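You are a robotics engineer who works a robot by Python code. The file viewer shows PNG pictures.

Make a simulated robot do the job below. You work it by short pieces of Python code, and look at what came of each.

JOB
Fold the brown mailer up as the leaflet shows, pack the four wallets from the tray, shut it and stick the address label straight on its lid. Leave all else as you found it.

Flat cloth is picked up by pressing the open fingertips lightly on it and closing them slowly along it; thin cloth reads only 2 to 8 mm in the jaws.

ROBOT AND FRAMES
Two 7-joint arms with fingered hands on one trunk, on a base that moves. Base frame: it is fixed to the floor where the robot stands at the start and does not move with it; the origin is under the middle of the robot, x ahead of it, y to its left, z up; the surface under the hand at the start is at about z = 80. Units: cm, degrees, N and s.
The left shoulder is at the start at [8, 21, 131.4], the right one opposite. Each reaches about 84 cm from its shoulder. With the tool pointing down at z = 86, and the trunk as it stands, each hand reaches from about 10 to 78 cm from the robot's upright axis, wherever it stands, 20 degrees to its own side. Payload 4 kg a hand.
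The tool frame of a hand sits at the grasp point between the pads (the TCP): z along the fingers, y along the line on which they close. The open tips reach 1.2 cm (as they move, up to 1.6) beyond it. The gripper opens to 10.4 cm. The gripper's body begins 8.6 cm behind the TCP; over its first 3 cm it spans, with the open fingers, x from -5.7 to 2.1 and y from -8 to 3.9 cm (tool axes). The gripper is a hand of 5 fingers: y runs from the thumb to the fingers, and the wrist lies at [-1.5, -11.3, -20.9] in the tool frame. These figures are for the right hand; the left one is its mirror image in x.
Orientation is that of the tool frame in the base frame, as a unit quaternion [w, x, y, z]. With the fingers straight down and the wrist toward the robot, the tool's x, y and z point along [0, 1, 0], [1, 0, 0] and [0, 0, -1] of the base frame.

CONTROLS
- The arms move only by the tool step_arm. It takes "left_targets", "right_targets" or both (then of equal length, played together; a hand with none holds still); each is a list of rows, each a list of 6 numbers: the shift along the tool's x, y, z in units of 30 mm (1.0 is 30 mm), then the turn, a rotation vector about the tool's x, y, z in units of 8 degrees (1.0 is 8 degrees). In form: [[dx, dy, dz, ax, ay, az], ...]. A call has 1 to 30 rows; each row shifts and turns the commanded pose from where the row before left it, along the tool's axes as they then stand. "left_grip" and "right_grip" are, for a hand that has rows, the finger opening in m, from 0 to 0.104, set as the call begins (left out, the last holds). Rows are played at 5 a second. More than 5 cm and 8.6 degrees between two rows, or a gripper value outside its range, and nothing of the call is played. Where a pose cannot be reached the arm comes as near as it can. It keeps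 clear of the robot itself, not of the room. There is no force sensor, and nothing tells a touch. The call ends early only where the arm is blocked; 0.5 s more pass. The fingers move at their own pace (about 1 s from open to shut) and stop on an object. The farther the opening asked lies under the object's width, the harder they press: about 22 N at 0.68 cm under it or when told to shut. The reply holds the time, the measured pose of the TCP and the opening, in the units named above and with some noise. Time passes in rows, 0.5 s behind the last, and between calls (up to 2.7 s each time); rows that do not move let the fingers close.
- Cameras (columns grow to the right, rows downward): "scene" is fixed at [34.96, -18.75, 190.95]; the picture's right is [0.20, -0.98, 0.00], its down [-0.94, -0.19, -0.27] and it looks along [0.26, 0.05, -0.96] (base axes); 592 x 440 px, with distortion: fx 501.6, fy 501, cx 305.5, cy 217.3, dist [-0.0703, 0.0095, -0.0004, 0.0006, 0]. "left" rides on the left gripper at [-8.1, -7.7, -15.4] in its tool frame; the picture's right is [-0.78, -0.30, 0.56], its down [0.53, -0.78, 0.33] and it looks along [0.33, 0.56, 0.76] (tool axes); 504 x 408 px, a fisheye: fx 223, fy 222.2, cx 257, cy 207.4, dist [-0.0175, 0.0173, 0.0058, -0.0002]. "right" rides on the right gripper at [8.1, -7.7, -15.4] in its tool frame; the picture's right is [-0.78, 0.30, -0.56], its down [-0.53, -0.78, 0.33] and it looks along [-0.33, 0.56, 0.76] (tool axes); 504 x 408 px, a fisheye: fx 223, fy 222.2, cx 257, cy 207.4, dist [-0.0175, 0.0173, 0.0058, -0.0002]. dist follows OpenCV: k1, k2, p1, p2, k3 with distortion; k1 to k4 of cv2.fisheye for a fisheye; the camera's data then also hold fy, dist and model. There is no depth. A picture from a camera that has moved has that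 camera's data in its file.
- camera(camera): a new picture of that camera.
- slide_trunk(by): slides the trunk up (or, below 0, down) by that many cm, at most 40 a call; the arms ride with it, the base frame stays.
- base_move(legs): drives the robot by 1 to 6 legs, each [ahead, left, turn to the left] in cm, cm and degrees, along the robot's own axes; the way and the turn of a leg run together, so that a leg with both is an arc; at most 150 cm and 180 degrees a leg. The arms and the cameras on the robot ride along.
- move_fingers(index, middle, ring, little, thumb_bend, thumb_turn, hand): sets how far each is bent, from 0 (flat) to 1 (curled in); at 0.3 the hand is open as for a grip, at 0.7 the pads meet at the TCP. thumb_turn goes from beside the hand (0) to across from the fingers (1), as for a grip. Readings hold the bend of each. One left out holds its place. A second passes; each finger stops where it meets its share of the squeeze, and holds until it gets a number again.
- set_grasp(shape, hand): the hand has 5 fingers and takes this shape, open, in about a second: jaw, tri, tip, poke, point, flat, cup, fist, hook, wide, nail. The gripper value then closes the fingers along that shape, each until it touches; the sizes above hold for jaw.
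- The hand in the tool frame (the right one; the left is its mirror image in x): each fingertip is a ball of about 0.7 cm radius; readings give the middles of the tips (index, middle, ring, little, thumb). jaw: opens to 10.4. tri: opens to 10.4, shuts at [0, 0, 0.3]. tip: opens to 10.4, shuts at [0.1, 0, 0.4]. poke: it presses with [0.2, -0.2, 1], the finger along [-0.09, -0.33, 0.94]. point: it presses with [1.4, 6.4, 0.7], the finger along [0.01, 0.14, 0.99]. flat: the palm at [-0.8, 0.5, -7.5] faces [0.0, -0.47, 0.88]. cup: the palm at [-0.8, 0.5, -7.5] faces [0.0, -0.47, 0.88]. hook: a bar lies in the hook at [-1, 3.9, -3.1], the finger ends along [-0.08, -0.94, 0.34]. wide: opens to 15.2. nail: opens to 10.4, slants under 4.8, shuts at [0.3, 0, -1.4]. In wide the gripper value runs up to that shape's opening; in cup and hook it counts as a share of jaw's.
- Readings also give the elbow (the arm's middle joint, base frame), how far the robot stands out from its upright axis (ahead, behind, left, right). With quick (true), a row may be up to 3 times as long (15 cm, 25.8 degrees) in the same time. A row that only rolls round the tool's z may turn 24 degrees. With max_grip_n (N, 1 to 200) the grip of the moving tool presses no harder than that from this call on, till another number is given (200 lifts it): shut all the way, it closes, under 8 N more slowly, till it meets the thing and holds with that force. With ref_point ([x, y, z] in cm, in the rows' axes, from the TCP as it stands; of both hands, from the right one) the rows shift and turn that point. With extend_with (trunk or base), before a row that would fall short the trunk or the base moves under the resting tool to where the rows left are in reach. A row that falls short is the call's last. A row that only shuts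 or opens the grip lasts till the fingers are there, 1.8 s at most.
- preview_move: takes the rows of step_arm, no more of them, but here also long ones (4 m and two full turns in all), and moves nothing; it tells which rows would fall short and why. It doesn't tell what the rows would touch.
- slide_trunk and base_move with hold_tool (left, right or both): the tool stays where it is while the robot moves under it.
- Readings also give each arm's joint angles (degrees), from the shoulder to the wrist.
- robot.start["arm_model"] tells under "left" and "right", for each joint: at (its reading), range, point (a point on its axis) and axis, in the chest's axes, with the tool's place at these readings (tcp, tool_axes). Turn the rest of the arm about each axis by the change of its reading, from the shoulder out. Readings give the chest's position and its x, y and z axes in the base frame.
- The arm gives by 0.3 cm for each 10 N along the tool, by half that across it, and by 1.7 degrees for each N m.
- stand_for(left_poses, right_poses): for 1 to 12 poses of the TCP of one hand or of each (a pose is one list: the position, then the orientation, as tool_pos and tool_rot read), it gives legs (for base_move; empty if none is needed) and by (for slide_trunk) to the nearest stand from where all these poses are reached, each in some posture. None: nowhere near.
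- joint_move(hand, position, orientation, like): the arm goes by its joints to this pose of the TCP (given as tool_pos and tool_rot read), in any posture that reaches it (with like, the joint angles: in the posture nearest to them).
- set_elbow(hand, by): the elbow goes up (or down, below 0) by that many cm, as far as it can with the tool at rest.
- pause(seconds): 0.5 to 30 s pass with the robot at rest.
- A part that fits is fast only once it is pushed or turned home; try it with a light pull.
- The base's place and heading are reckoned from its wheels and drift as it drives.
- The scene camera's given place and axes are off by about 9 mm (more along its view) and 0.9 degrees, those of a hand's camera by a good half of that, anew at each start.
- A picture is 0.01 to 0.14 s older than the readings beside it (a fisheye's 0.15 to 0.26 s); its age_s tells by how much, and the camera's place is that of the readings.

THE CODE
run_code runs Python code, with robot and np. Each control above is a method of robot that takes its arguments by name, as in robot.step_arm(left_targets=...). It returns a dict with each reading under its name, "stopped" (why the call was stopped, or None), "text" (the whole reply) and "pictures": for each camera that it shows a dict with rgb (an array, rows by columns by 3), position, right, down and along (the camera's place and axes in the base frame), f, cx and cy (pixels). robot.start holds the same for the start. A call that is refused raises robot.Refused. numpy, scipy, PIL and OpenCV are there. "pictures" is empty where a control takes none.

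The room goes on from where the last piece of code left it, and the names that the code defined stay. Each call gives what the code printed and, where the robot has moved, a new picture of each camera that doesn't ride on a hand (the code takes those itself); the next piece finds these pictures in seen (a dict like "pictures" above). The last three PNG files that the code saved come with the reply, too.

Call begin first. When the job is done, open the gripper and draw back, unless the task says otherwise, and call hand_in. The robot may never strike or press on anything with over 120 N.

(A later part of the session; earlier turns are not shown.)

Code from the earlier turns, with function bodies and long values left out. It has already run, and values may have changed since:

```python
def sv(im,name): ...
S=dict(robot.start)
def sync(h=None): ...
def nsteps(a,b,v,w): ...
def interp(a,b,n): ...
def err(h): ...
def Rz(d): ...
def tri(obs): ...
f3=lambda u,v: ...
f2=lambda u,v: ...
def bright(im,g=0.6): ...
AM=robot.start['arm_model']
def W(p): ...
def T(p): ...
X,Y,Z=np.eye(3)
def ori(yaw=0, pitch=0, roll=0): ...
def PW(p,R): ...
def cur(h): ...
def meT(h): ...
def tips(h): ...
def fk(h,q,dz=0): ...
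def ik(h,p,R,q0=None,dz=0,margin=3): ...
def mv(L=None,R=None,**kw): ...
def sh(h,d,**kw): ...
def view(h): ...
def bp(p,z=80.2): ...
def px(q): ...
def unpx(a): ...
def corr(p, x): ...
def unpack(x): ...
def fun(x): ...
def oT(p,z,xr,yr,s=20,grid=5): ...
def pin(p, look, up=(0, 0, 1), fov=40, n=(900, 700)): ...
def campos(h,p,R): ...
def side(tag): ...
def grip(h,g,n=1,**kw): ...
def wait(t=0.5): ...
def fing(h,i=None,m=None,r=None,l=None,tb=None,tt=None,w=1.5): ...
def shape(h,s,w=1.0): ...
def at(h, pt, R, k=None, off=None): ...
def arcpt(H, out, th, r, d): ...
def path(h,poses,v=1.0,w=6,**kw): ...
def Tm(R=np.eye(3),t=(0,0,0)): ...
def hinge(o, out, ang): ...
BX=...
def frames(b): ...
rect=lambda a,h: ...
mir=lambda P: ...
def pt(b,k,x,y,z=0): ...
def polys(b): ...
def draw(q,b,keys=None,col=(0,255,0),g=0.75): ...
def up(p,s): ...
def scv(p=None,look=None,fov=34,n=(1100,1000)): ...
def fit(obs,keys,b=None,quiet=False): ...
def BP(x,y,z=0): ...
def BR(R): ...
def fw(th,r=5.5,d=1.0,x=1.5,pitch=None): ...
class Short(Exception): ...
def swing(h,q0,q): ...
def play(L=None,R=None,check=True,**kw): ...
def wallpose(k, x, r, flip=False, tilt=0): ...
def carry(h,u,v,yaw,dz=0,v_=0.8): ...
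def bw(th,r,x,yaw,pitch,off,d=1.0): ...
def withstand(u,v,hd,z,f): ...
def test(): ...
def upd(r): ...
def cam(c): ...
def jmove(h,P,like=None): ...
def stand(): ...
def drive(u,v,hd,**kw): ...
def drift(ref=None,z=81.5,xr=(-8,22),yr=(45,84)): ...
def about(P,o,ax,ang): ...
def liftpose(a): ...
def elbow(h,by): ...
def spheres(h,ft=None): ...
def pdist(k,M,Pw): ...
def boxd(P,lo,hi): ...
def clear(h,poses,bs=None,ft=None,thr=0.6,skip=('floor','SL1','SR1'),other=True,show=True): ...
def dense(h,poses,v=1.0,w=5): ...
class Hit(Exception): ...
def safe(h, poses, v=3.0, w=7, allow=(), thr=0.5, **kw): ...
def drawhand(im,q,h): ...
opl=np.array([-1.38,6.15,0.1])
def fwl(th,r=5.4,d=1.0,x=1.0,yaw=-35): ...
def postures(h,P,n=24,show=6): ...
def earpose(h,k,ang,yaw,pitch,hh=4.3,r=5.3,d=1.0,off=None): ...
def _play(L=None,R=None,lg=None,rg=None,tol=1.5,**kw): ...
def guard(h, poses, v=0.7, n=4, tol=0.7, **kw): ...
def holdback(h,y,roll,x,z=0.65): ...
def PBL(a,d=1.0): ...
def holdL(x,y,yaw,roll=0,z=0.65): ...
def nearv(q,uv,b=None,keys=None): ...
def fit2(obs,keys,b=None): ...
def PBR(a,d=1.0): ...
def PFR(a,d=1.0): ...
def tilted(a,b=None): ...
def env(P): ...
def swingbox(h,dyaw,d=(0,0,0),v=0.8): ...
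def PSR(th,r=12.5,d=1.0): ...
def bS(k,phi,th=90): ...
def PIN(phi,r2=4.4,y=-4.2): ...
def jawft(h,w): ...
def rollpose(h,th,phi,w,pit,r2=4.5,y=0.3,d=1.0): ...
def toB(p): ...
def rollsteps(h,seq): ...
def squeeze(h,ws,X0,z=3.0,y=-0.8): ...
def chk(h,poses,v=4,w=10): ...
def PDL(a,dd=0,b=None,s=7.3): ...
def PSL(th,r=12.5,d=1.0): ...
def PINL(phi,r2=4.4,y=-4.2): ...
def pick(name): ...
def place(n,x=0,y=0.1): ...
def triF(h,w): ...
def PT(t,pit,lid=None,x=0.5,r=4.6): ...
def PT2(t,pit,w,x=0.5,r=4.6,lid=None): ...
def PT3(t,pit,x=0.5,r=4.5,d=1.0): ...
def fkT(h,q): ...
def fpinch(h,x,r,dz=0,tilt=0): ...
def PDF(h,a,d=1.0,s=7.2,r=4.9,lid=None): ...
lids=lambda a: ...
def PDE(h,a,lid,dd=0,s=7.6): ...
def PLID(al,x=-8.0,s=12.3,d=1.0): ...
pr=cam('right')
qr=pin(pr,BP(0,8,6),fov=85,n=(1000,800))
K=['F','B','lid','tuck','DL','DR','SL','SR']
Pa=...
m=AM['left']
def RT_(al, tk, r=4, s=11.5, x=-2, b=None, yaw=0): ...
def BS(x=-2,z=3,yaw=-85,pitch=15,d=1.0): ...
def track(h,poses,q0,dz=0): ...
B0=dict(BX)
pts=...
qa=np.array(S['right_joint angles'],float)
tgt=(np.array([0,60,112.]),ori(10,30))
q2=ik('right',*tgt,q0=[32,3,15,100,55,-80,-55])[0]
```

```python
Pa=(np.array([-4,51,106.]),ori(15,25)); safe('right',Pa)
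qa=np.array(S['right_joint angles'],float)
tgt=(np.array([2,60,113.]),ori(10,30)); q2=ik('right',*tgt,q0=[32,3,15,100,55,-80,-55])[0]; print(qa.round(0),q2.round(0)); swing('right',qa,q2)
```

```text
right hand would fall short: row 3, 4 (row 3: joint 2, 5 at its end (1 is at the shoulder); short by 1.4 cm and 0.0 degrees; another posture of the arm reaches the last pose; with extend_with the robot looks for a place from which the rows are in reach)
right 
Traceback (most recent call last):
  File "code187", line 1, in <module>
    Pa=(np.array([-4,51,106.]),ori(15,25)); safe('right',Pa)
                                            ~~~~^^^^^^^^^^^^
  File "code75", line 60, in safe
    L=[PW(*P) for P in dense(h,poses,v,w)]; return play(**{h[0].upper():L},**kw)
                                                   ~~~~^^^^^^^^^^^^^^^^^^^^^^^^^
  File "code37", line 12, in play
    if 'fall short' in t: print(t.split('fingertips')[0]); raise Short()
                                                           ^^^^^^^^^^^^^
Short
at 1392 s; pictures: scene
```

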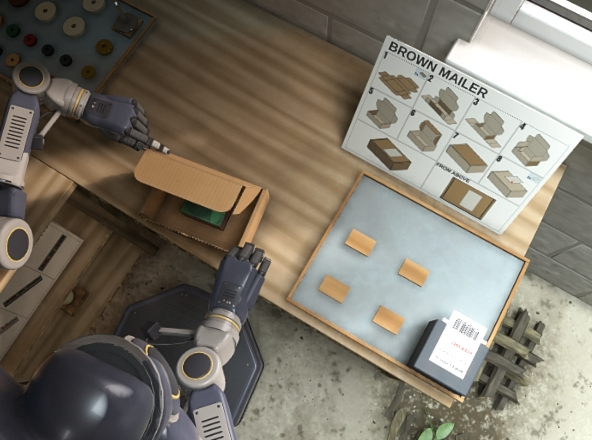

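```python
qa=np.array(S['right_joint angles'],float)
for tp,R in (((10,55,118),ori(0,45)),((15,55,116),ori(-15,35)),((20,50,118),ori(-25,40))):
    tgt=(np.array(tp,float),R); q2,e_,_=ik('right',*tgt,q0=[32,3,15,100,55,-80,-55]); print(q2.round(0),e_)
    Ps=[fkT('right',qa+(q2-qa)*t) for t in np.linspace(0,1,16)]; print(np.array([p[0] for p in Ps[::2]]).round(0).tolist()); clear('right',Ps,thr=8)
```

```text
[ 46.  -2.  29. 124.  72. -76. -54.] 0.0003865917960262237
[[-12.0, 46.0, 101.0], [-15.0, 49.0, 104.0], [-16.0, 53.0, 108.0], [-14.0, 56.0, 112.0], [-11.0, 58.0, 115.0], [-6.0, 60.0, 117.0], [-0.0, 59.0, 118.0], [7.0, 57.0, 118.0]]
clear right tuck/idx1 7.0@1; tuck/idx2 4.1@2; tuck/mid1 7.6@1; tuck/mid2 5.0@2; tuck/ring2 6.6@2; tuck/thumb2 4.7@3
[ 44.   2.  27. 125.  49. -72. -40.] 0.0004110792287394707
[[-12.0, 46.0, 101.0], [-16.0, 49.0, 105.0], [-16.0, 53.0, 109.0], [-15.0, 57.0, 113.0], [-11.0, 59.0, 115.0], [-5.0, 61.0, 116.0], [2.0, 61.0, 116.0], [11.0, 58.0, 116.0]]
clear right tuck/idx1 7.1@1; tuck/idx2 4.2@2; tuck/mid1 7.6@1; tuck/mid2 5.0@2; tuck/ring2 6.5@2; tuck/thumb2 4.6@3
[ 50.   1.  34. 127.  54. -70. -42.] 0.000362296117656988
[[-12.0, 46.0, 101.0], [-15.0, 50.0, 105.0], [-14.0, 54.0, 110.0], [-12.0, 57.0, 113.0], [-7.0, 59.0, 116.0], [-0.0, 60.0, 117.0], [8.0, 58.0, 118.0], [16.0, 53.0, 118.0]]
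clear right tuck/idx1 7.3@1; tuck/idx2 4.8@2; tuck/mid1 8.0@1; tuck/mid2 5.8@2; tuck/ring2 7.4@2; tuck/thumb2 5.4@3
at 1392 s; pictures: none, as the robot has not moved
```

```python
jmove('right',tgt,like=q2); print(S['right_elbow'])
shape('right','tri'); grip('right',0.058); wait(1); print(S['right_fingertips'],S['right_grip_width'])
ps=cam('scene'); sv(draw(scv(ps),BX,K),'a.png')
```

```text
right [-20.3, -52.6, 75.9, 126.7, 53.3, -25.0, -1.5] (array([0.05, 0.1 , 0.03]), array([-0.1,  0.1,  0.3]))
[2.009559273316186, -1.6615366898711315, 119.44]
[[0.86, 3.7, 0.4], [-0.9, 3.6, 0.33], [-2.43, -0.69, -5.46], [-3.64, -0.76, -6.16], [-0.06, -3.61, 0.33]] 5.74
at 1400 s; pictures: scene, a.png
```

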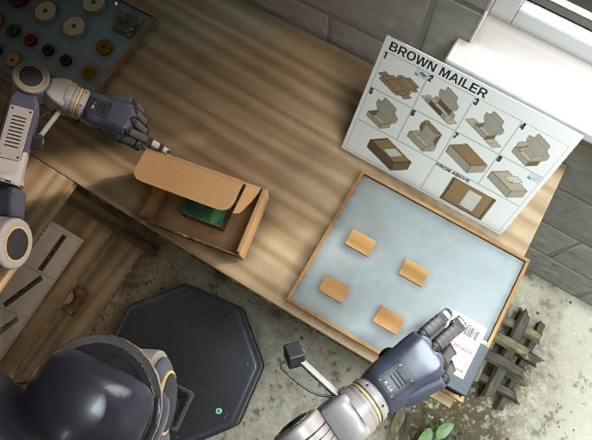

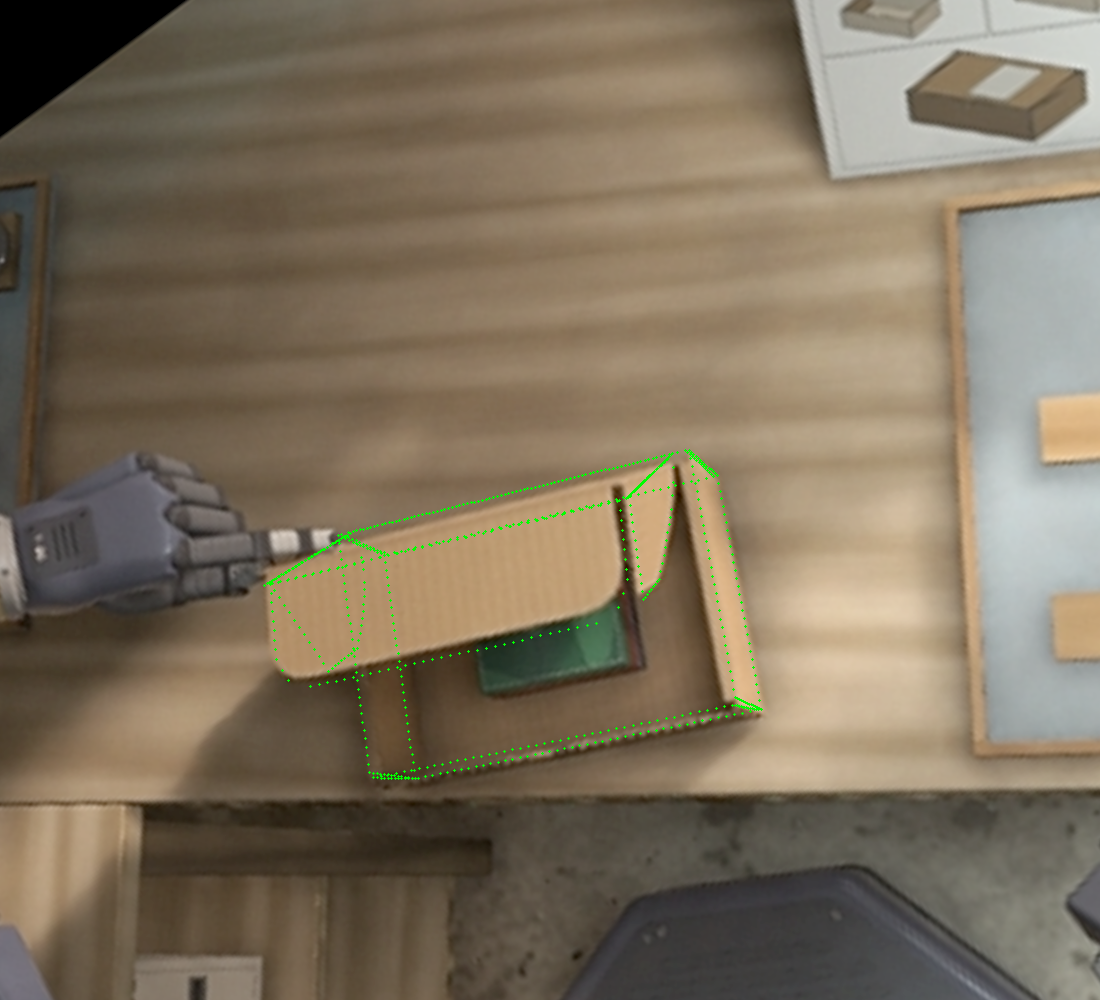

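```python
upd(robot.set_elbow(hand='right',by=-12)); print(S['right_joint angles'],T(S['right_elbow']),err('right'))
ps=cam('scene'); qs=scv(ps); pl=cam('left'); ql=pin(pl,BP(0,8,6),fov=75,n=(1000,800))
BX.update(yaw=10.5,u=-29.4,v=54.7,lid=20)
sv(draw(qs,BX,K),'a.png'); sv(draw(ql,BX,K),'b.png')
```

```text
[-9.4, -12.4, 87.7, 126.7, 58.5, -59.8, -35.2] [ -8.66537949  17.62395738 108.07      ] (array([-0.1 ,  0.13,  0.11]), array([-0.1,  0.1,  0.3]))
at 1401 s; pictures: scene, a.png, b.png
```

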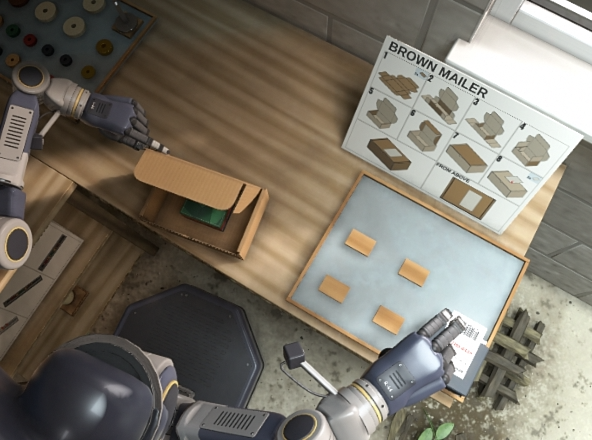

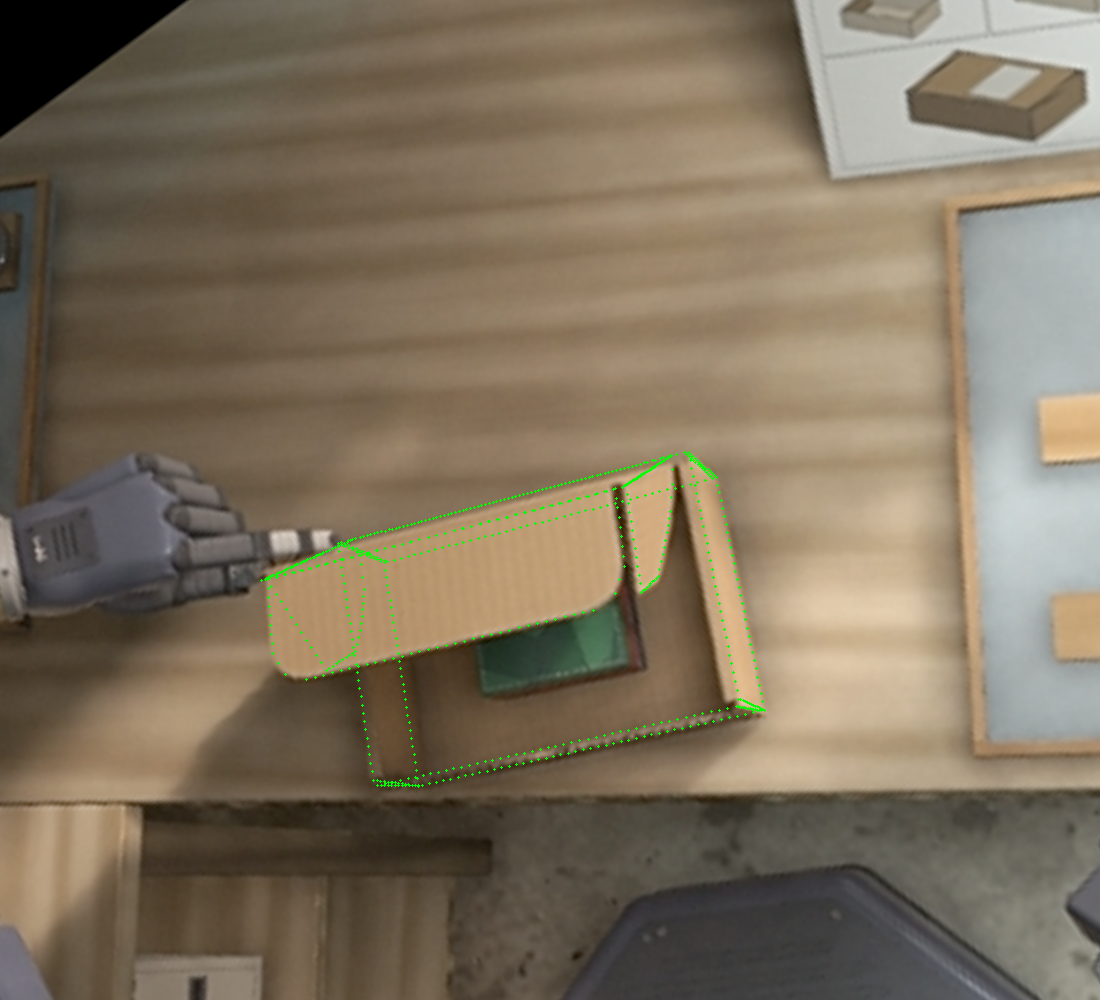

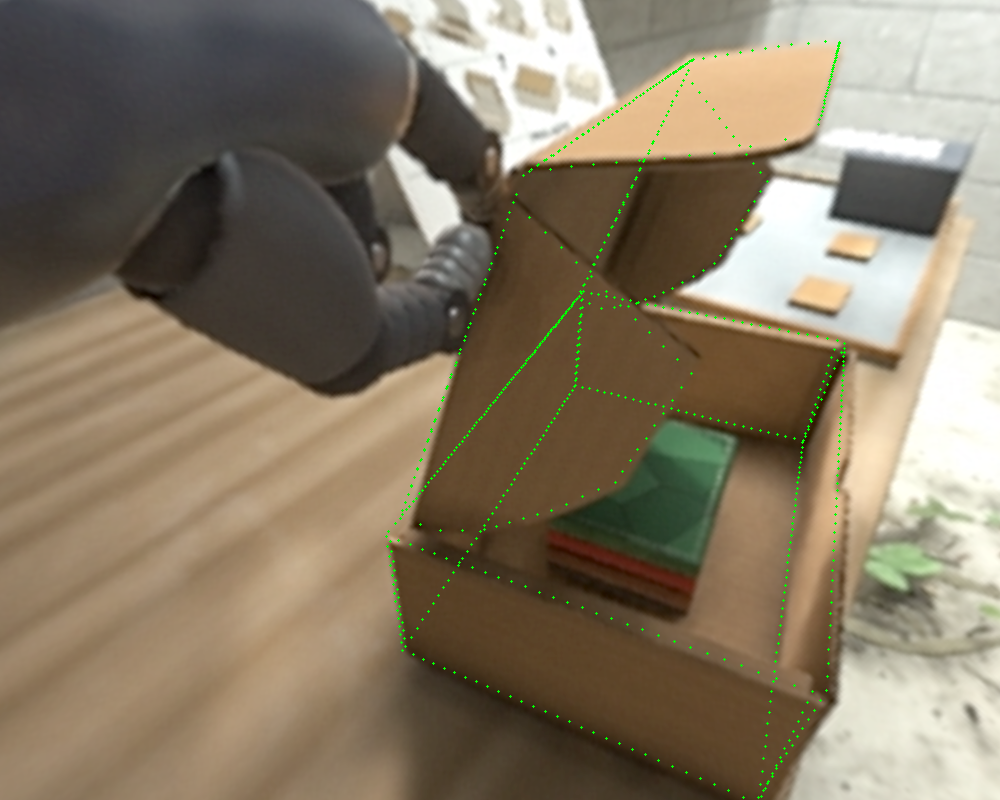

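```python
def THP(al,tk,r=3.8,pitch=5,x=0,d=0.9,w=5.75):
    return at('right',pt(dict(BX,lid=al,tuck=tk),'tuck',x,r,-d),BR(ori(0,pitch)),off=[-0.05,-w/2-0.74,0.33])
P0=THP(20,59,d=3); print(P0[0])
way=[(np.array([-12,58,111.]),ori(8,15)),(P0[0]+[0,0,4],P0[1]),P0]
seq=[(20,59),(22,69),(30,69),(45,68),(60,66)]
chk('right',way+[THP(*s) for s in seq]+[RT_(62,103,x=0)[0],RT_(72,103,x=0)[0]])
clear('right',[THP(*s) for s in seq],bs=[dict(BX,lid=a,tuck=t) for a,t in seq],thr=1.5)
safe('right',way); print(S['right_joint angles'],T(S['right_elbow']),err('right'))
```

```text
[-30.01853482  57.76294501 105.8522921 ]
right min [-60. -23.  -4.  88. -88. -93. -31.   0.] max [ -2.5  16.5  74.5 139.6  55.2 -52.6 108.7   0. ]
clear right lid/idx2 0.1@4; lid/mid2 0.1@4; lid/ring2 1.5@4; tuck/ring2 1.5@4; tuck/thumb2 -0.1@4
[-38.8, 9.9, 5.2, 114.2, -20.7, -86.1, 24.3] [-10.72176089  26.6148301  107.48      ] (array([-0.  , -0.15,  0.07]), array([-0.2, -0.1, -0.1]))
at 1407 s; pictures: scene
```

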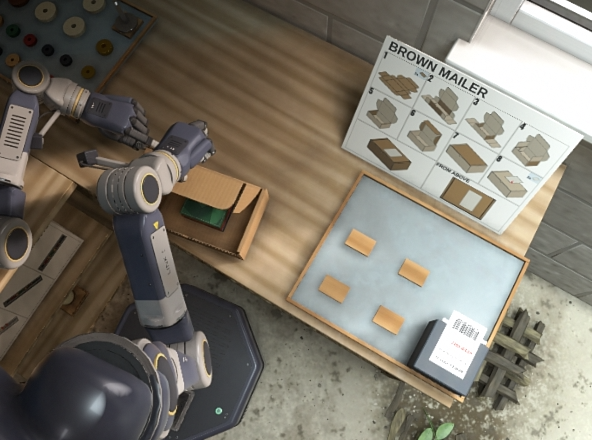

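```python
def look3(fl=75,fr=80,lk=None,keys=None):
    global ps,pl,pr,qs,ql,qr
    keys=keys or K; lk=BP(0,0,9) if lk is None else lk
    ps=cam('scene'); pl=cam('left'); pr=cam('right')
    qs=scv(ps); ql=pin(pl,lk,fov=fl,n=(1000,800)); qr=pin(pr,lk,fov=fr,n=(1000,800))
    sv(draw(qs,BX,keys),'a.png'); sv(draw(ql,BX,keys),'b.png'); sv(draw(qr,BX,keys),'c.png')
guard('right',[THP(20,59),THP(22,68),THP(28,69),THP(36,69)],v=0.8)
BX.update(lid=36,tuck=69); wait(0.5); look3(); print(S['right_joint angles'],err('right'),S['right_fingertips'])
```

```text
[-41.7, -3.6, 1.9, 114.9, -24.2, -76.6, 34.7] (array([ 0.11, -0.04,  0.2 ]), array([-0.1, -0. , -0.2])) [[0.86, 3.7, 0.4], [-0.9, 3.6, 0.33], [-2.43, -0.69, -5.46], [-3.64, -0.76, -6.16], [-0.18, -3.68, 0.27]]
at 1411 s; pictures: scene, a.png, b.png, c.png
```

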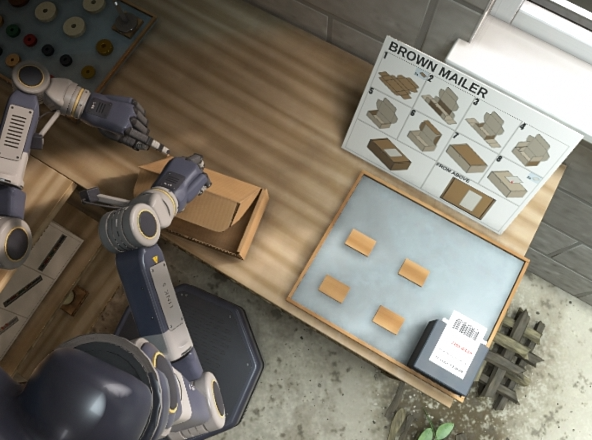

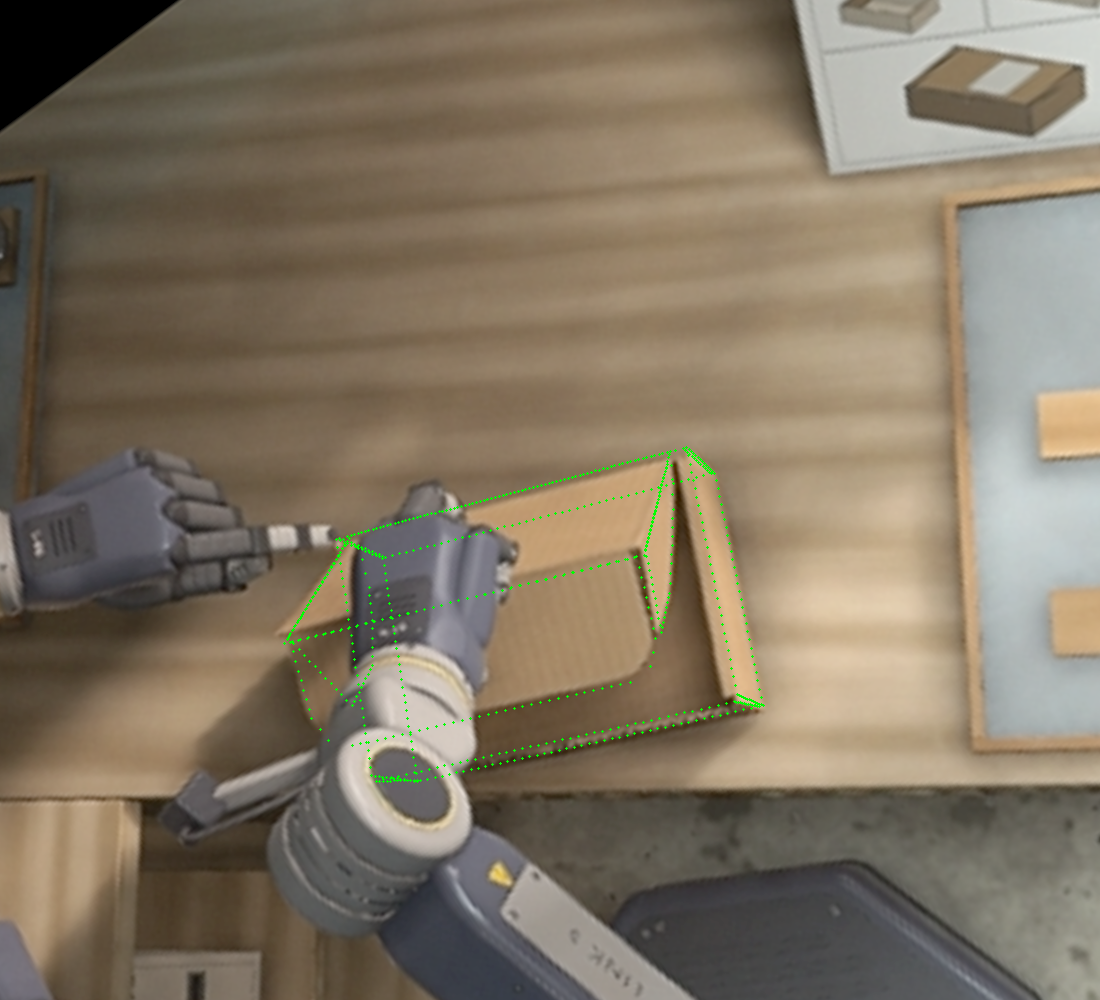

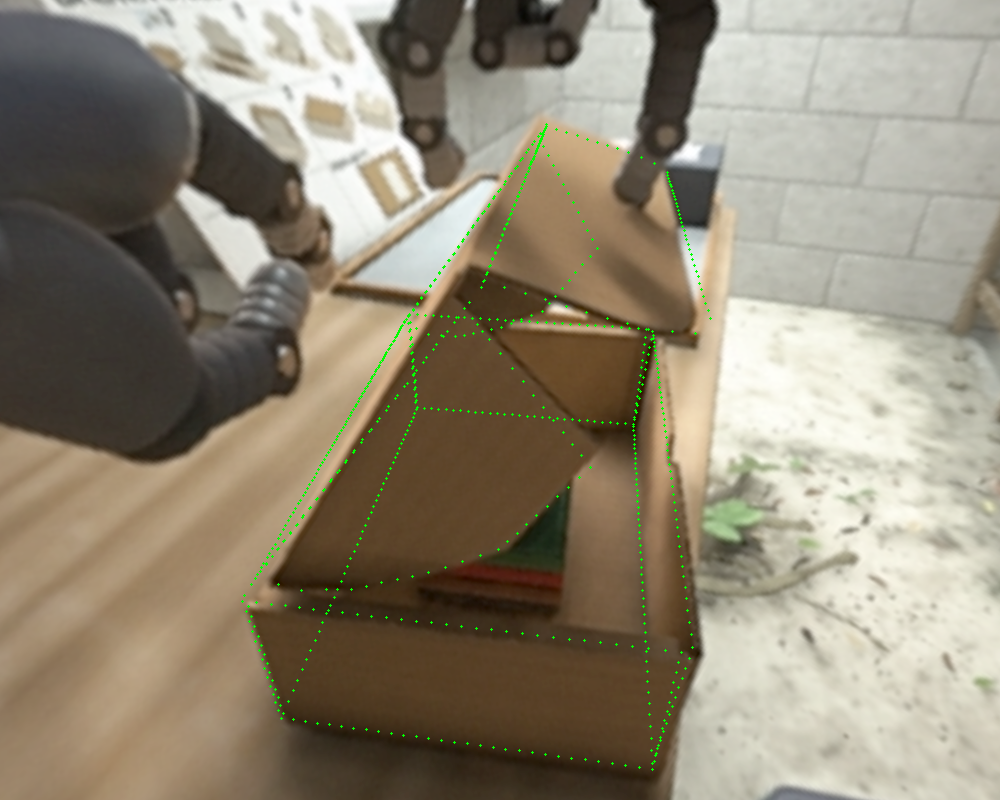

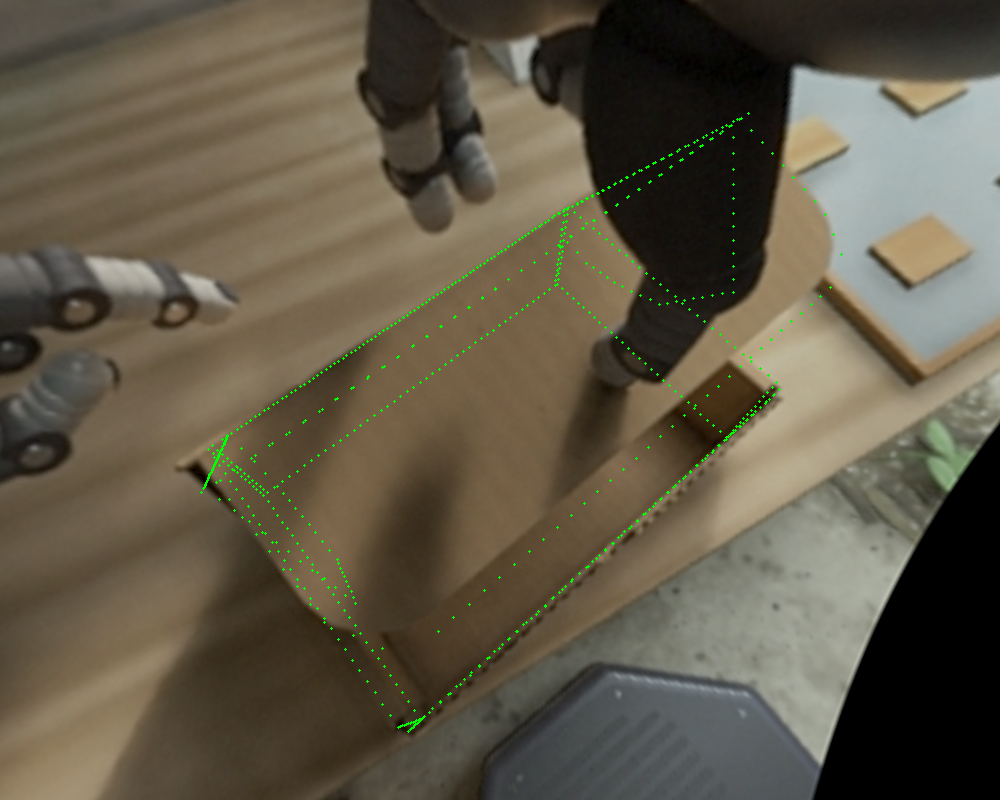

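```python
BX.update(lid=34.5,tuck=73)
PB=BS(-3,3.8,-80,20,d=1.25)
way=[(cur('left')[0]+BR(np.eye(3))@[0,6,0],cur('left')[1]),(PB[0]+BR(np.eye(3))@[0,3,3],PB[1]),(PB[0]+BR(np.eye(3))@[0,1.5,0],PB[1]),PB]
clear('left',dense('left',way,1,3),thr=1.5); chk('left',way)
for al in (60,75,90): clear('left',PB,bs=dict(BX,lid=al,tuck=100),thr=1.5)
for y_,p_ in ((-90,20),(-95,25),(-88,30)):
    P=BS(-3,3.8,y_,p_,d=1.25); clear('left',P,thr=1.5); print(ik('left',*P)[:2])
```

```text
clear left B/idx1 0.1@24; B/idx2 0.1@24; B/mid2 1.2@24; B/palm 1.2@24; B/thumb1 -1.2@22; B/thumb2 -1.1@22; BL/mid2 1.3@24; BL/thumb1 -1.2@23; BL/thumb2 -0.5@24; DL/mid2 1.5@24; DL/palm 0.5@24; DL/thumb1 -0.2@20; DL/thumb2 -0.1@20; SL/mid2 1.3@24; SL/palm 1.4@24; SL/thumb1 -1.3@23; SL/thumb2 -0.3@24; SL2/palm 1.4@24; SL2/thumb1 -1.1@24; SL2/thumb2 -1.0@24; lid/idx1 0.0@24; lid/idx2 0.1@24; lid/mid2 1.4@24; lid/palm 0.4@24; lid/thumb1 -0.2@20; lid/thumb2 -0.1@20
left min [  -4.   24.   16.   33.   52.  -97. -112.    0.] max [  2.3  30.3  17.1  65.3  54.6 -69.9 -95.3   0. ]
clear left B/idx1 0.1@0; B/idx2 0.1@0; B/mid2 1.2@0; B/palm 1.2@0; B/thumb1 -0.1@0; B/thumb2 -0.9@0; BL/mid2 1.3@0; BL/thumb1 -1.2@0; BL/thumb2 -0.5@0; DL/mid2 1.5@0; DL/palm 1.2@0; DL/thumb1 -0.5@0; DL/thumb2 -0.4@0; SL/mid2 1.3@0; SL/palm 1.4@0; SL/thumb1 -1.3@0; SL/thumb2 -0.3@0; SL2/palm 1.4@0; SL2/thumb1 -1.1@0; SL2/thumb2 -1.0@0; lid/idx1 0.1@0; lid/idx2 0.2@0; lid/mid2 1.5@0; lid/palm 1.0@0; lid/thumb1 0.5@0; lid/thumb2 1.2@0
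clear left B/idx1 0.1@0; B/idx2 0.1@0; B/mid2 1.2@0; B/palm 1.2@0; B/thumb1 -0.1@0; B/thumb2 -0.9@0; BL/mid2 1.3@0; BL/thumb1 -1.2@0; BL/thumb2 -0.5@0; DL/mid2 1.5@0; DL/palm 1.3@0; DL/thumb1 -0.7@0; DL/thumb2 -0.6@0; SL/mid2 1.3@0; SL/palm 1.4@0; SL/thumb1 -1.3@0; SL/thumb2 -0.3@0; SL2/palm 1.4@0; SL2/thumb1 -1.1@0; SL2/thumb2 -1.0@0; lid/idx1 0.1@0; lid/idx2 0.2@0; lid/palm 1.1@0; lid/thumb1 0.4@0; lid/thumb2 1.2@0
clear left B/idx1 0.1@0; B/idx2 0.1@0; B/mid2 1.2@0; B/palm 1.2@0; B/thumb1 -0.1@0; B/thumb2 -0.9@0; BL/mid2 1.3@0; BL/thumb1 -1.2@0; BL/thumb2 -0.5@0; DL/mid2 1.5@0; DL/palm 1.3@0; DL/thumb1 -0.8@0; DL/thumb2 -0.7@0; SL/mid2 1.3@0; SL/palm 1.4@0; SL/thumb1 -1.3@0; SL/thumb2 -0.3@0; SL2/palm 1.4@0; SL2/thumb1 -1.1@0; SL2/thumb2 -1.0@0; lid/idx1 0.1@0; lid/idx2 0.2@0; lid/palm 1.1@0; lid/thumb1 0.2@0; lid/thumb2 1.0@0
clear left B/idx1 0.4@0; B/idx2 0.2@0; B/thumb1 -1.2@0; B/thumb2 -1.1@0; BL/thumb1 -0.9@0; BL/thumb2 -0.8@0; DL/thumb1 0.3@0; DL/thumb2 0.8@0; SL/thumb1 -0.8@0; SL/thumb2 -0.6@0; SL2/thumb1 -0.6@0; SL2/thumb2 -0.5@0; lid/idx1 0.4@0; lid/idx2 0.4@0; lid/palm 1.4@0; lid/thumb1 0.4@0; lid/thumb2 1.0@0
(array([ 2.56342669e-02,  3.72915188e+01,  1.30966064e+01,  2.02685608e+01,
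        5.11291547e+01, -7.42098728e+01, -1.19166718e+02]), 0.003037131296272194)
clear left B/idx1 0.5@0; B/idx2 0.2@0; B/thumb1 -0.5@0; B/thumb2 -0.4@0; BL/thumb1 -0.4@0; BL/thumb2 -0.3@0; DL/thumb1 1.3@0; SL/thumb1 -0.3@0; SL/thumb2 -0.2@0; SL2/thumb1 0.2@0; SL2/thumb2 0.3@0; lid/idx1 0.5@0; lid/idx2 0.6@0; lid/thumb1 1.4@0
(array([   3.10596118,   44.59309954,   13.93451409,    5.        ,
         51.61760681,  -75.07168245, -129.22061818]), 1.2810452844483293)
clear left B/idx1 0.2@0; B/idx2 0.2@0; B/palm 0.5@0; B/thumb1 -1.0@0; B/thumb2 -1.0@0; BL/palm 0.8@0; BL/thumb1 -1.1@0; BL/thumb2 -1.0@0; DL/idx1 1.1@0; DL/palm 0.7@0; SL/palm 0.6@0; SL/thumb1 -0.8@0; SL/thumb2 -0.7@0; SL2/idx1 1.3@0; SL2/palm 0.9@0; SL2/thumb1 -0.6@0; SL2/thumb2 -0.6@0; lid/idx1 0.2@0; lid/idx2 0.3@0; lid/palm 0.5@0
(array([   4.7622143 ,   41.23440609,   17.76362461,    5.        ,
         55.87456229,  -74.2710022 , -132.03463909]), 0.8069719938848452)
at 1411 s; pictures: none, as the robot has not moved
```

```python
PB=BS(-4,4.0,-88,14,d=1.6); print(ik('left',*PB)[:2]); yb=BR(np.eye(3))@Y
way=[(cur('left')[0]+yb*5,cur('left')[1]),(PB[0]+yb*3+[0,0,5],PB[1]),(PB[0]+yb*1.5,PB[1])]
clear('left',dense('left',way,1,3),thr=0.8); chk('left',way)
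path('left',way,v=1.5); wait(0.5); look3(lk=BP(-4,3,7)); print(S['left_joint angles'],err('left'))
```

```text
(array([  -1.87596356,   32.39375842,   11.49212064,   33.40429998,
         46.95838359,  -74.50046766, -109.28012962]), 0.0015116949604114078)
clear left B/thumb1 0.4@20; B/thumb2 0.5@20; BL/thumb1 0.5@20; BL/thumb2 0.6@20; SL/thumb1 0.5@20; SL/thumb2 0.6@20
left min [  -2.   23.   11.   27.   45.  -97. -111.    0.] max [  1.9  36.7  17.2  66.6  54.9 -73.  -95.    0. ]
[-1.2, 35.5, 12.0, 28.8, 46.3, -73.6, -110.4] (array([-0.13,  0.1 , -0.03]), array([0.1, 0.4, 0.1]))
at 1415 s; pictures: scene, a.png, b.png, c.png
```

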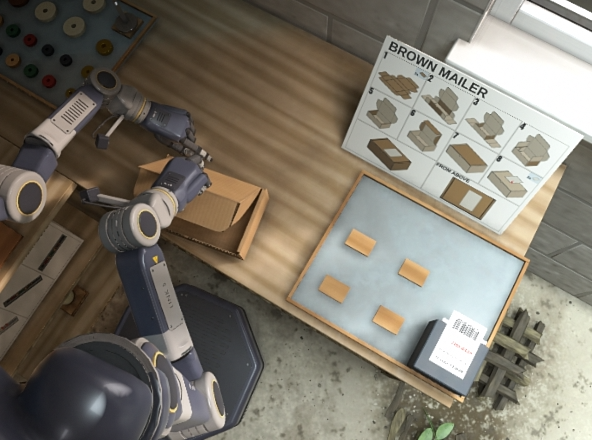

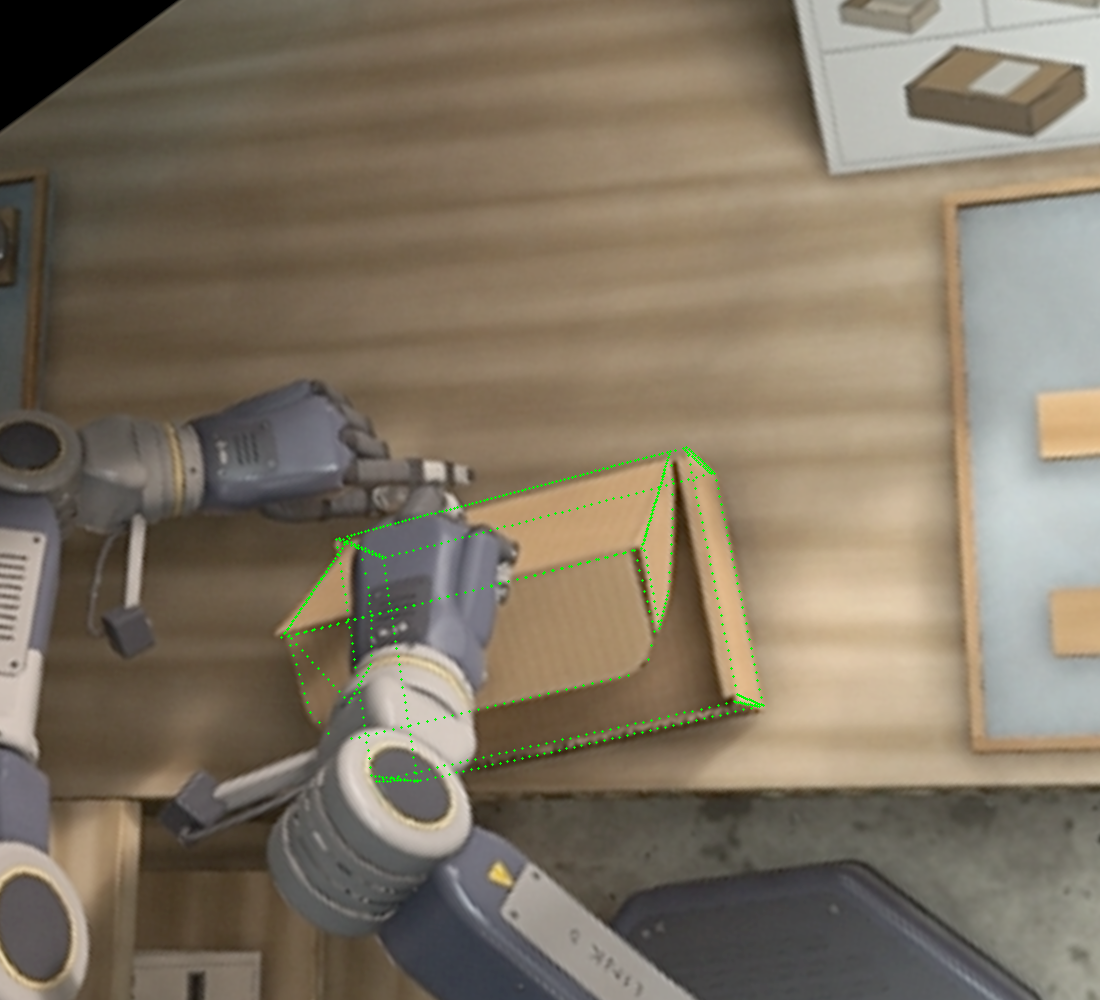

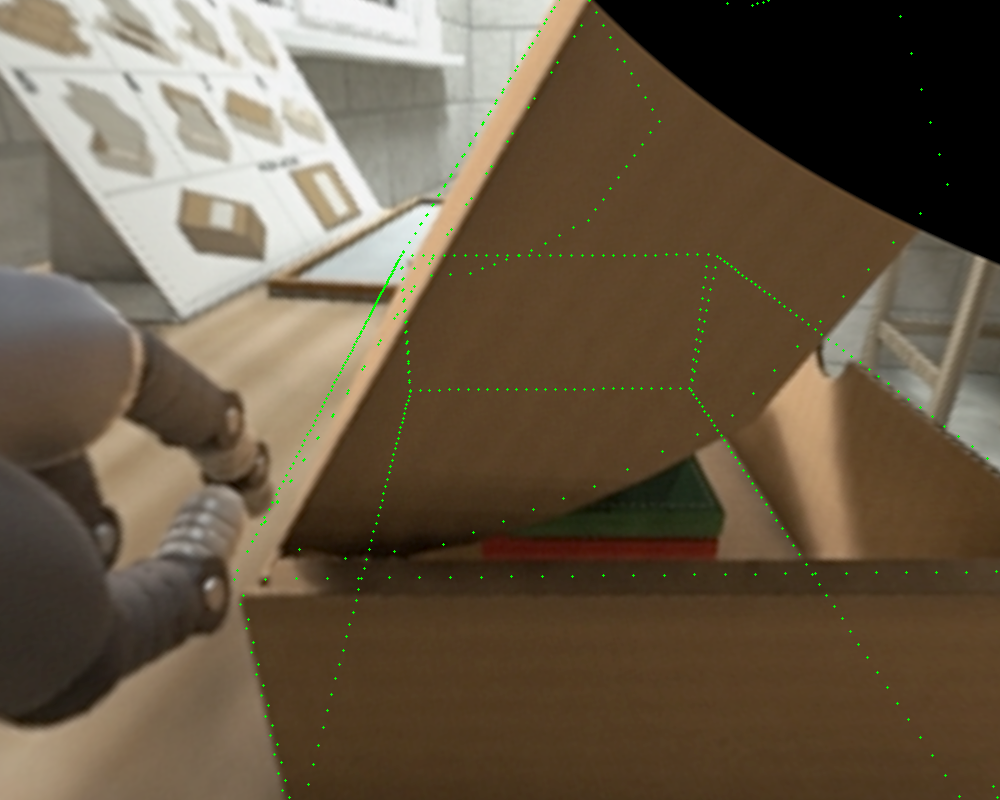

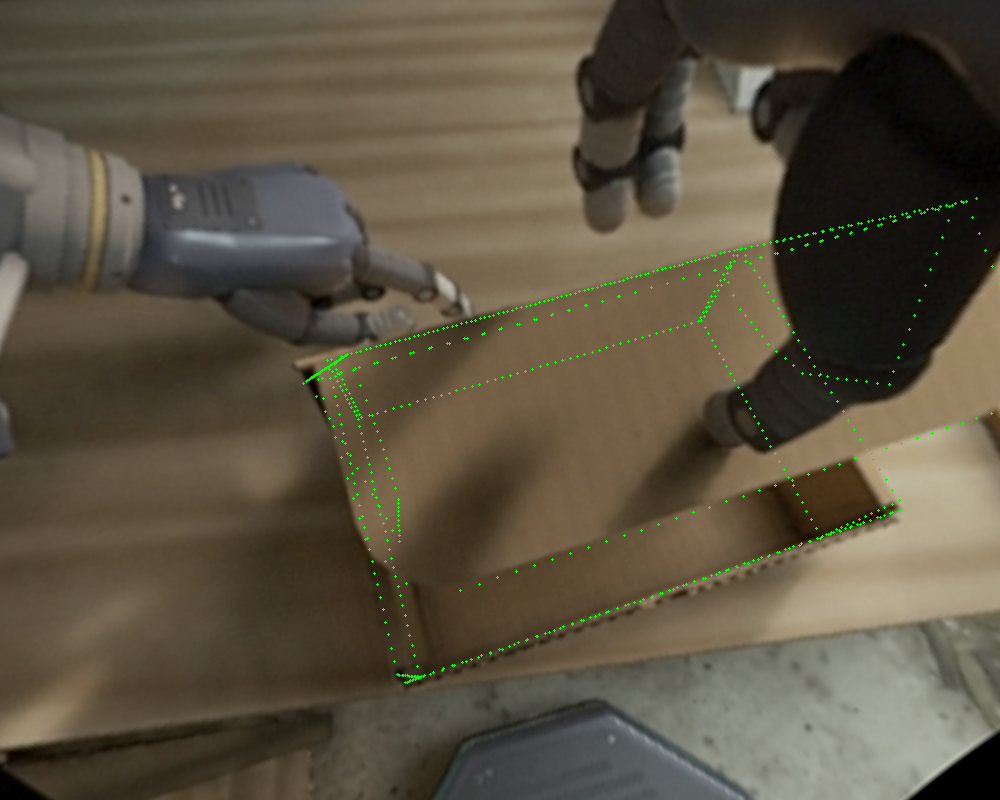

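```python
PB=BS(-4,4.0,-92,14,d=1.55); path('left',[PB],v=0.6); print(S['left_joint angles'],err('left'))
guard('right',[THP(45,71),THP(52,70),THP(57,69)],v=0.8)
BX.update(lid=56,tuck=71); wait(0.5); look3(lk=BP(0,-2,9),fl=85); print(S['right_joint angles'],err('right'),S['right_fingertips'])
```

```text
[-1.1, 35.5, 11.1, 28.9, 45.8, -76.4, -112.3] (array([-0.1 ,  0.09, -0.06]), array([0.2, 0.4, 0.2]))
[-46.9, -13.1, 1.7, 111.4, -28.6, -67.5, 45.7] (array([-0.01, -0.25,  0.12]), array([-0.1,  0.3, -0.2])) [[0.83, 3.58, 0.39], [-0.95, 3.62, 0.43], [-2.43, -0.69, -5.46], [-3.64, -0.76, -6.16], [0.05, -3.87, 0.35]]
at 1421 s; pictures: scene, a.png, b.png, c.png
```

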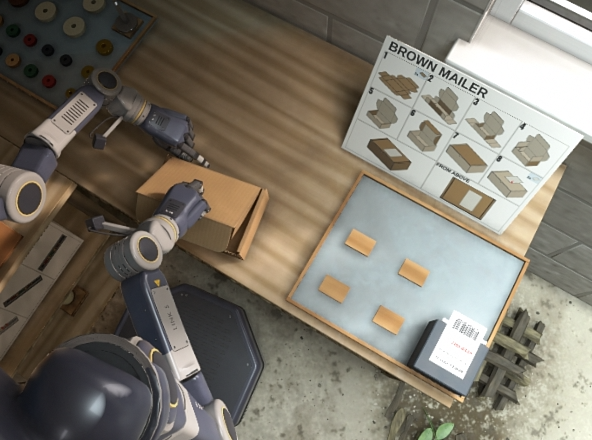

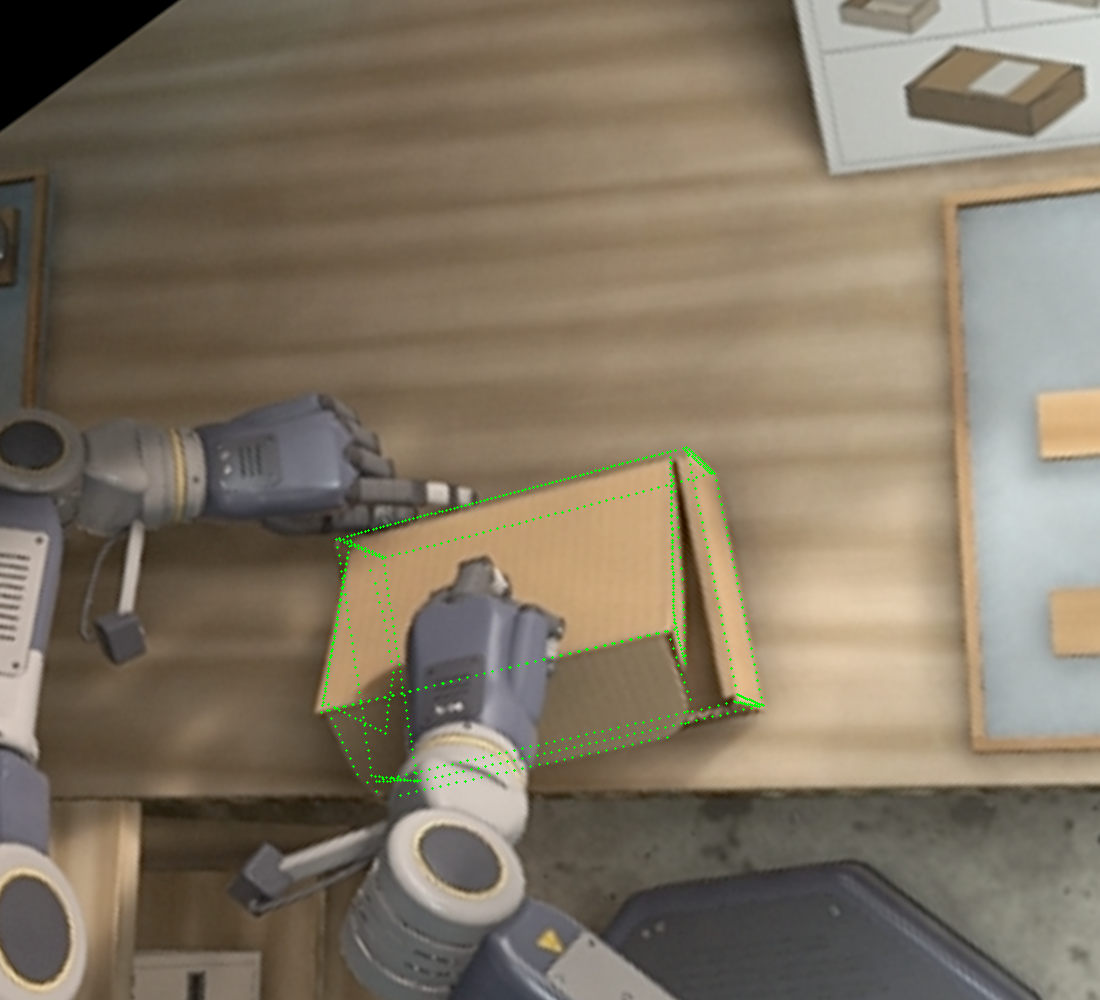

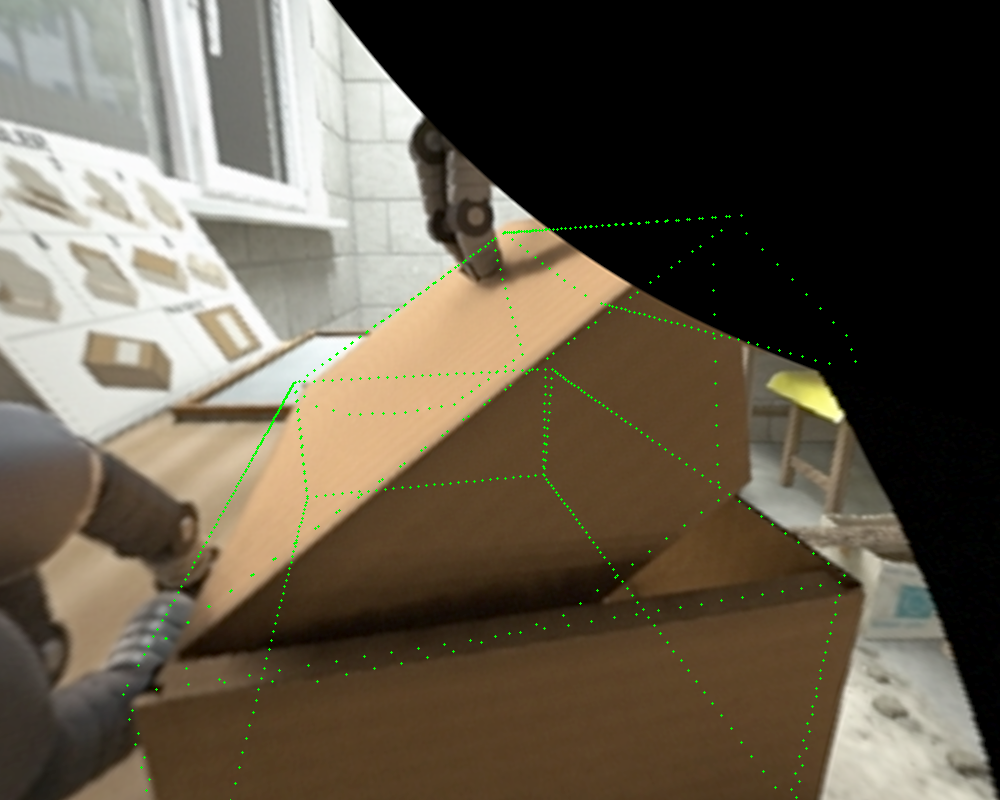

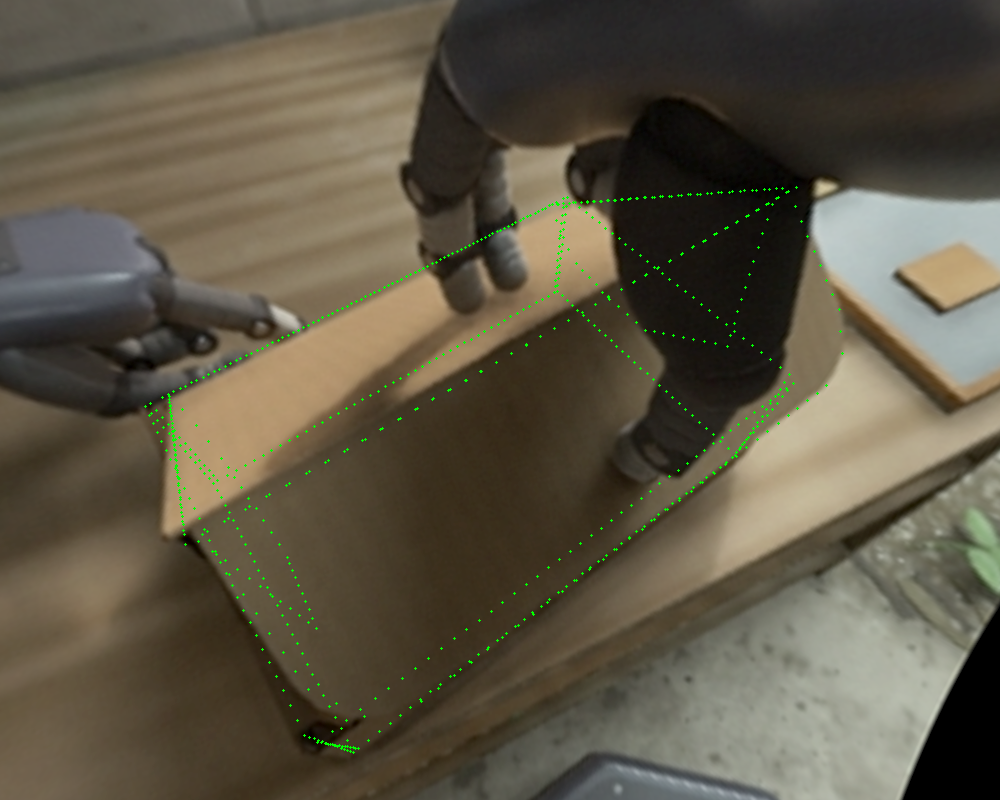

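```python
def loc(k,p,b=None): return (np.linalg.inv(frames(b or BX)[k])@np.r_[p,1])[:3]
def tipsT(h):
    p,R=meT(h); return p+np.array(S[h+'_fingertips'])@R.T
tp=tipsT('right'); print([loc('lid',t).round(2) for t in tp[:2]],loc('tuck',tp[4]).round(2))
s0=np.mean([loc('lid',t)[1] for t in tp[:2]]); r0=loc('tuck',tp[4])[1]
for al,tk in ((57,80),(58,92),(60,104),(66,104),(72,103)):
    P,w,pi=RT_(al,tk,r=r0,s=s0,x=0); b=dict(BX,lid=al,tuck=tk); print(al,tk,round(w,2),round(pi),toB(pt(b,'tuck',0,6.5)).round(2)); clear('right',P,bs=b,ft=triF('right',w),thr=1.0)
def tstep(al,tk,extra=0.25,v=0.5):
    P,w,pi=RT_(al,tk,r=r0,s=s0,x=0); L=[PW(*p) for p in dense('right',[P],v,2.5)]
    g=(w-extra)/100; kw={} if abs(g-GW[0])<0.0032 else {'right_grip':g}
    if kw: GW[0]=g
    play(R=L,**kw); BX.update(lid=al,tuck=tk); tp=tipsT('right'); print(al,tk,kw,[loc('lid',t).round(2) for t in tp[:2]],loc('tuck',tp[4]).round(2),S['right_grip_width'],err('right')[0],S['right_joint angles'])
GW=[0.058]
```

```text
[array([-0.62, 11.52, -1.08]), array([ 1.16, 11.47, -1.08])] [ 0.14  4.16 -1.1 ]
57 80 5.54 10 [-0.   -9.22 10.87]
clear right lid/idx2 -0.2@0; lid/mid2 -0.2@0; lid/ring2 0.9@0; tuck/ring2 0.9@0; tuck/thumb2 -0.1@0
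58 92 5.13 18 [-0.   -8.18  9.77]
clear right lid/idx2 -0.2@0; lid/mid2 -0.2@0; lid/ring1 0.7@0; lid/ring2 0.6@0; tuck/ring1 0.9@0; tuck/ring2 0.6@0; tuck/thumb2 -0.1@0
60 104 4.65 27 [ 0.  -7.   8.7]
clear right lid/idx2 -0.2@0; lid/mid2 -0.2@0; lid/ring1 0.5@0; lid/ring2 0.3@0; tuck/ring1 0.6@0; tuck/ring2 0.3@0; tuck/thumb2 -0.1@0
66 104 4.65 33 [-0.   -7.05  7.15]
clear right lid/idx2 -0.2@0; lid/mid2 -0.2@0; lid/ring1 0.5@0; lid/ring2 0.3@0; tuck/ring1 0.6@0; tuck/ring2 0.3@0; tuck/thumb2 -0.1@0
72 103 4.69 38 [ 0.   -7.06  5.62]
clear right F/thumb2 -0.2@0; lid/idx2 -0.2@0; lid/mid2 -0.2@0; lid/ring1 0.5@0; lid/ring2 0.3@0; tuck/ring1 0.7@0; tuck/ring2 0.3@0; tuck/thumb2 -0.1@0
at 1421 s; pictures: none, as the robot has not moved
```

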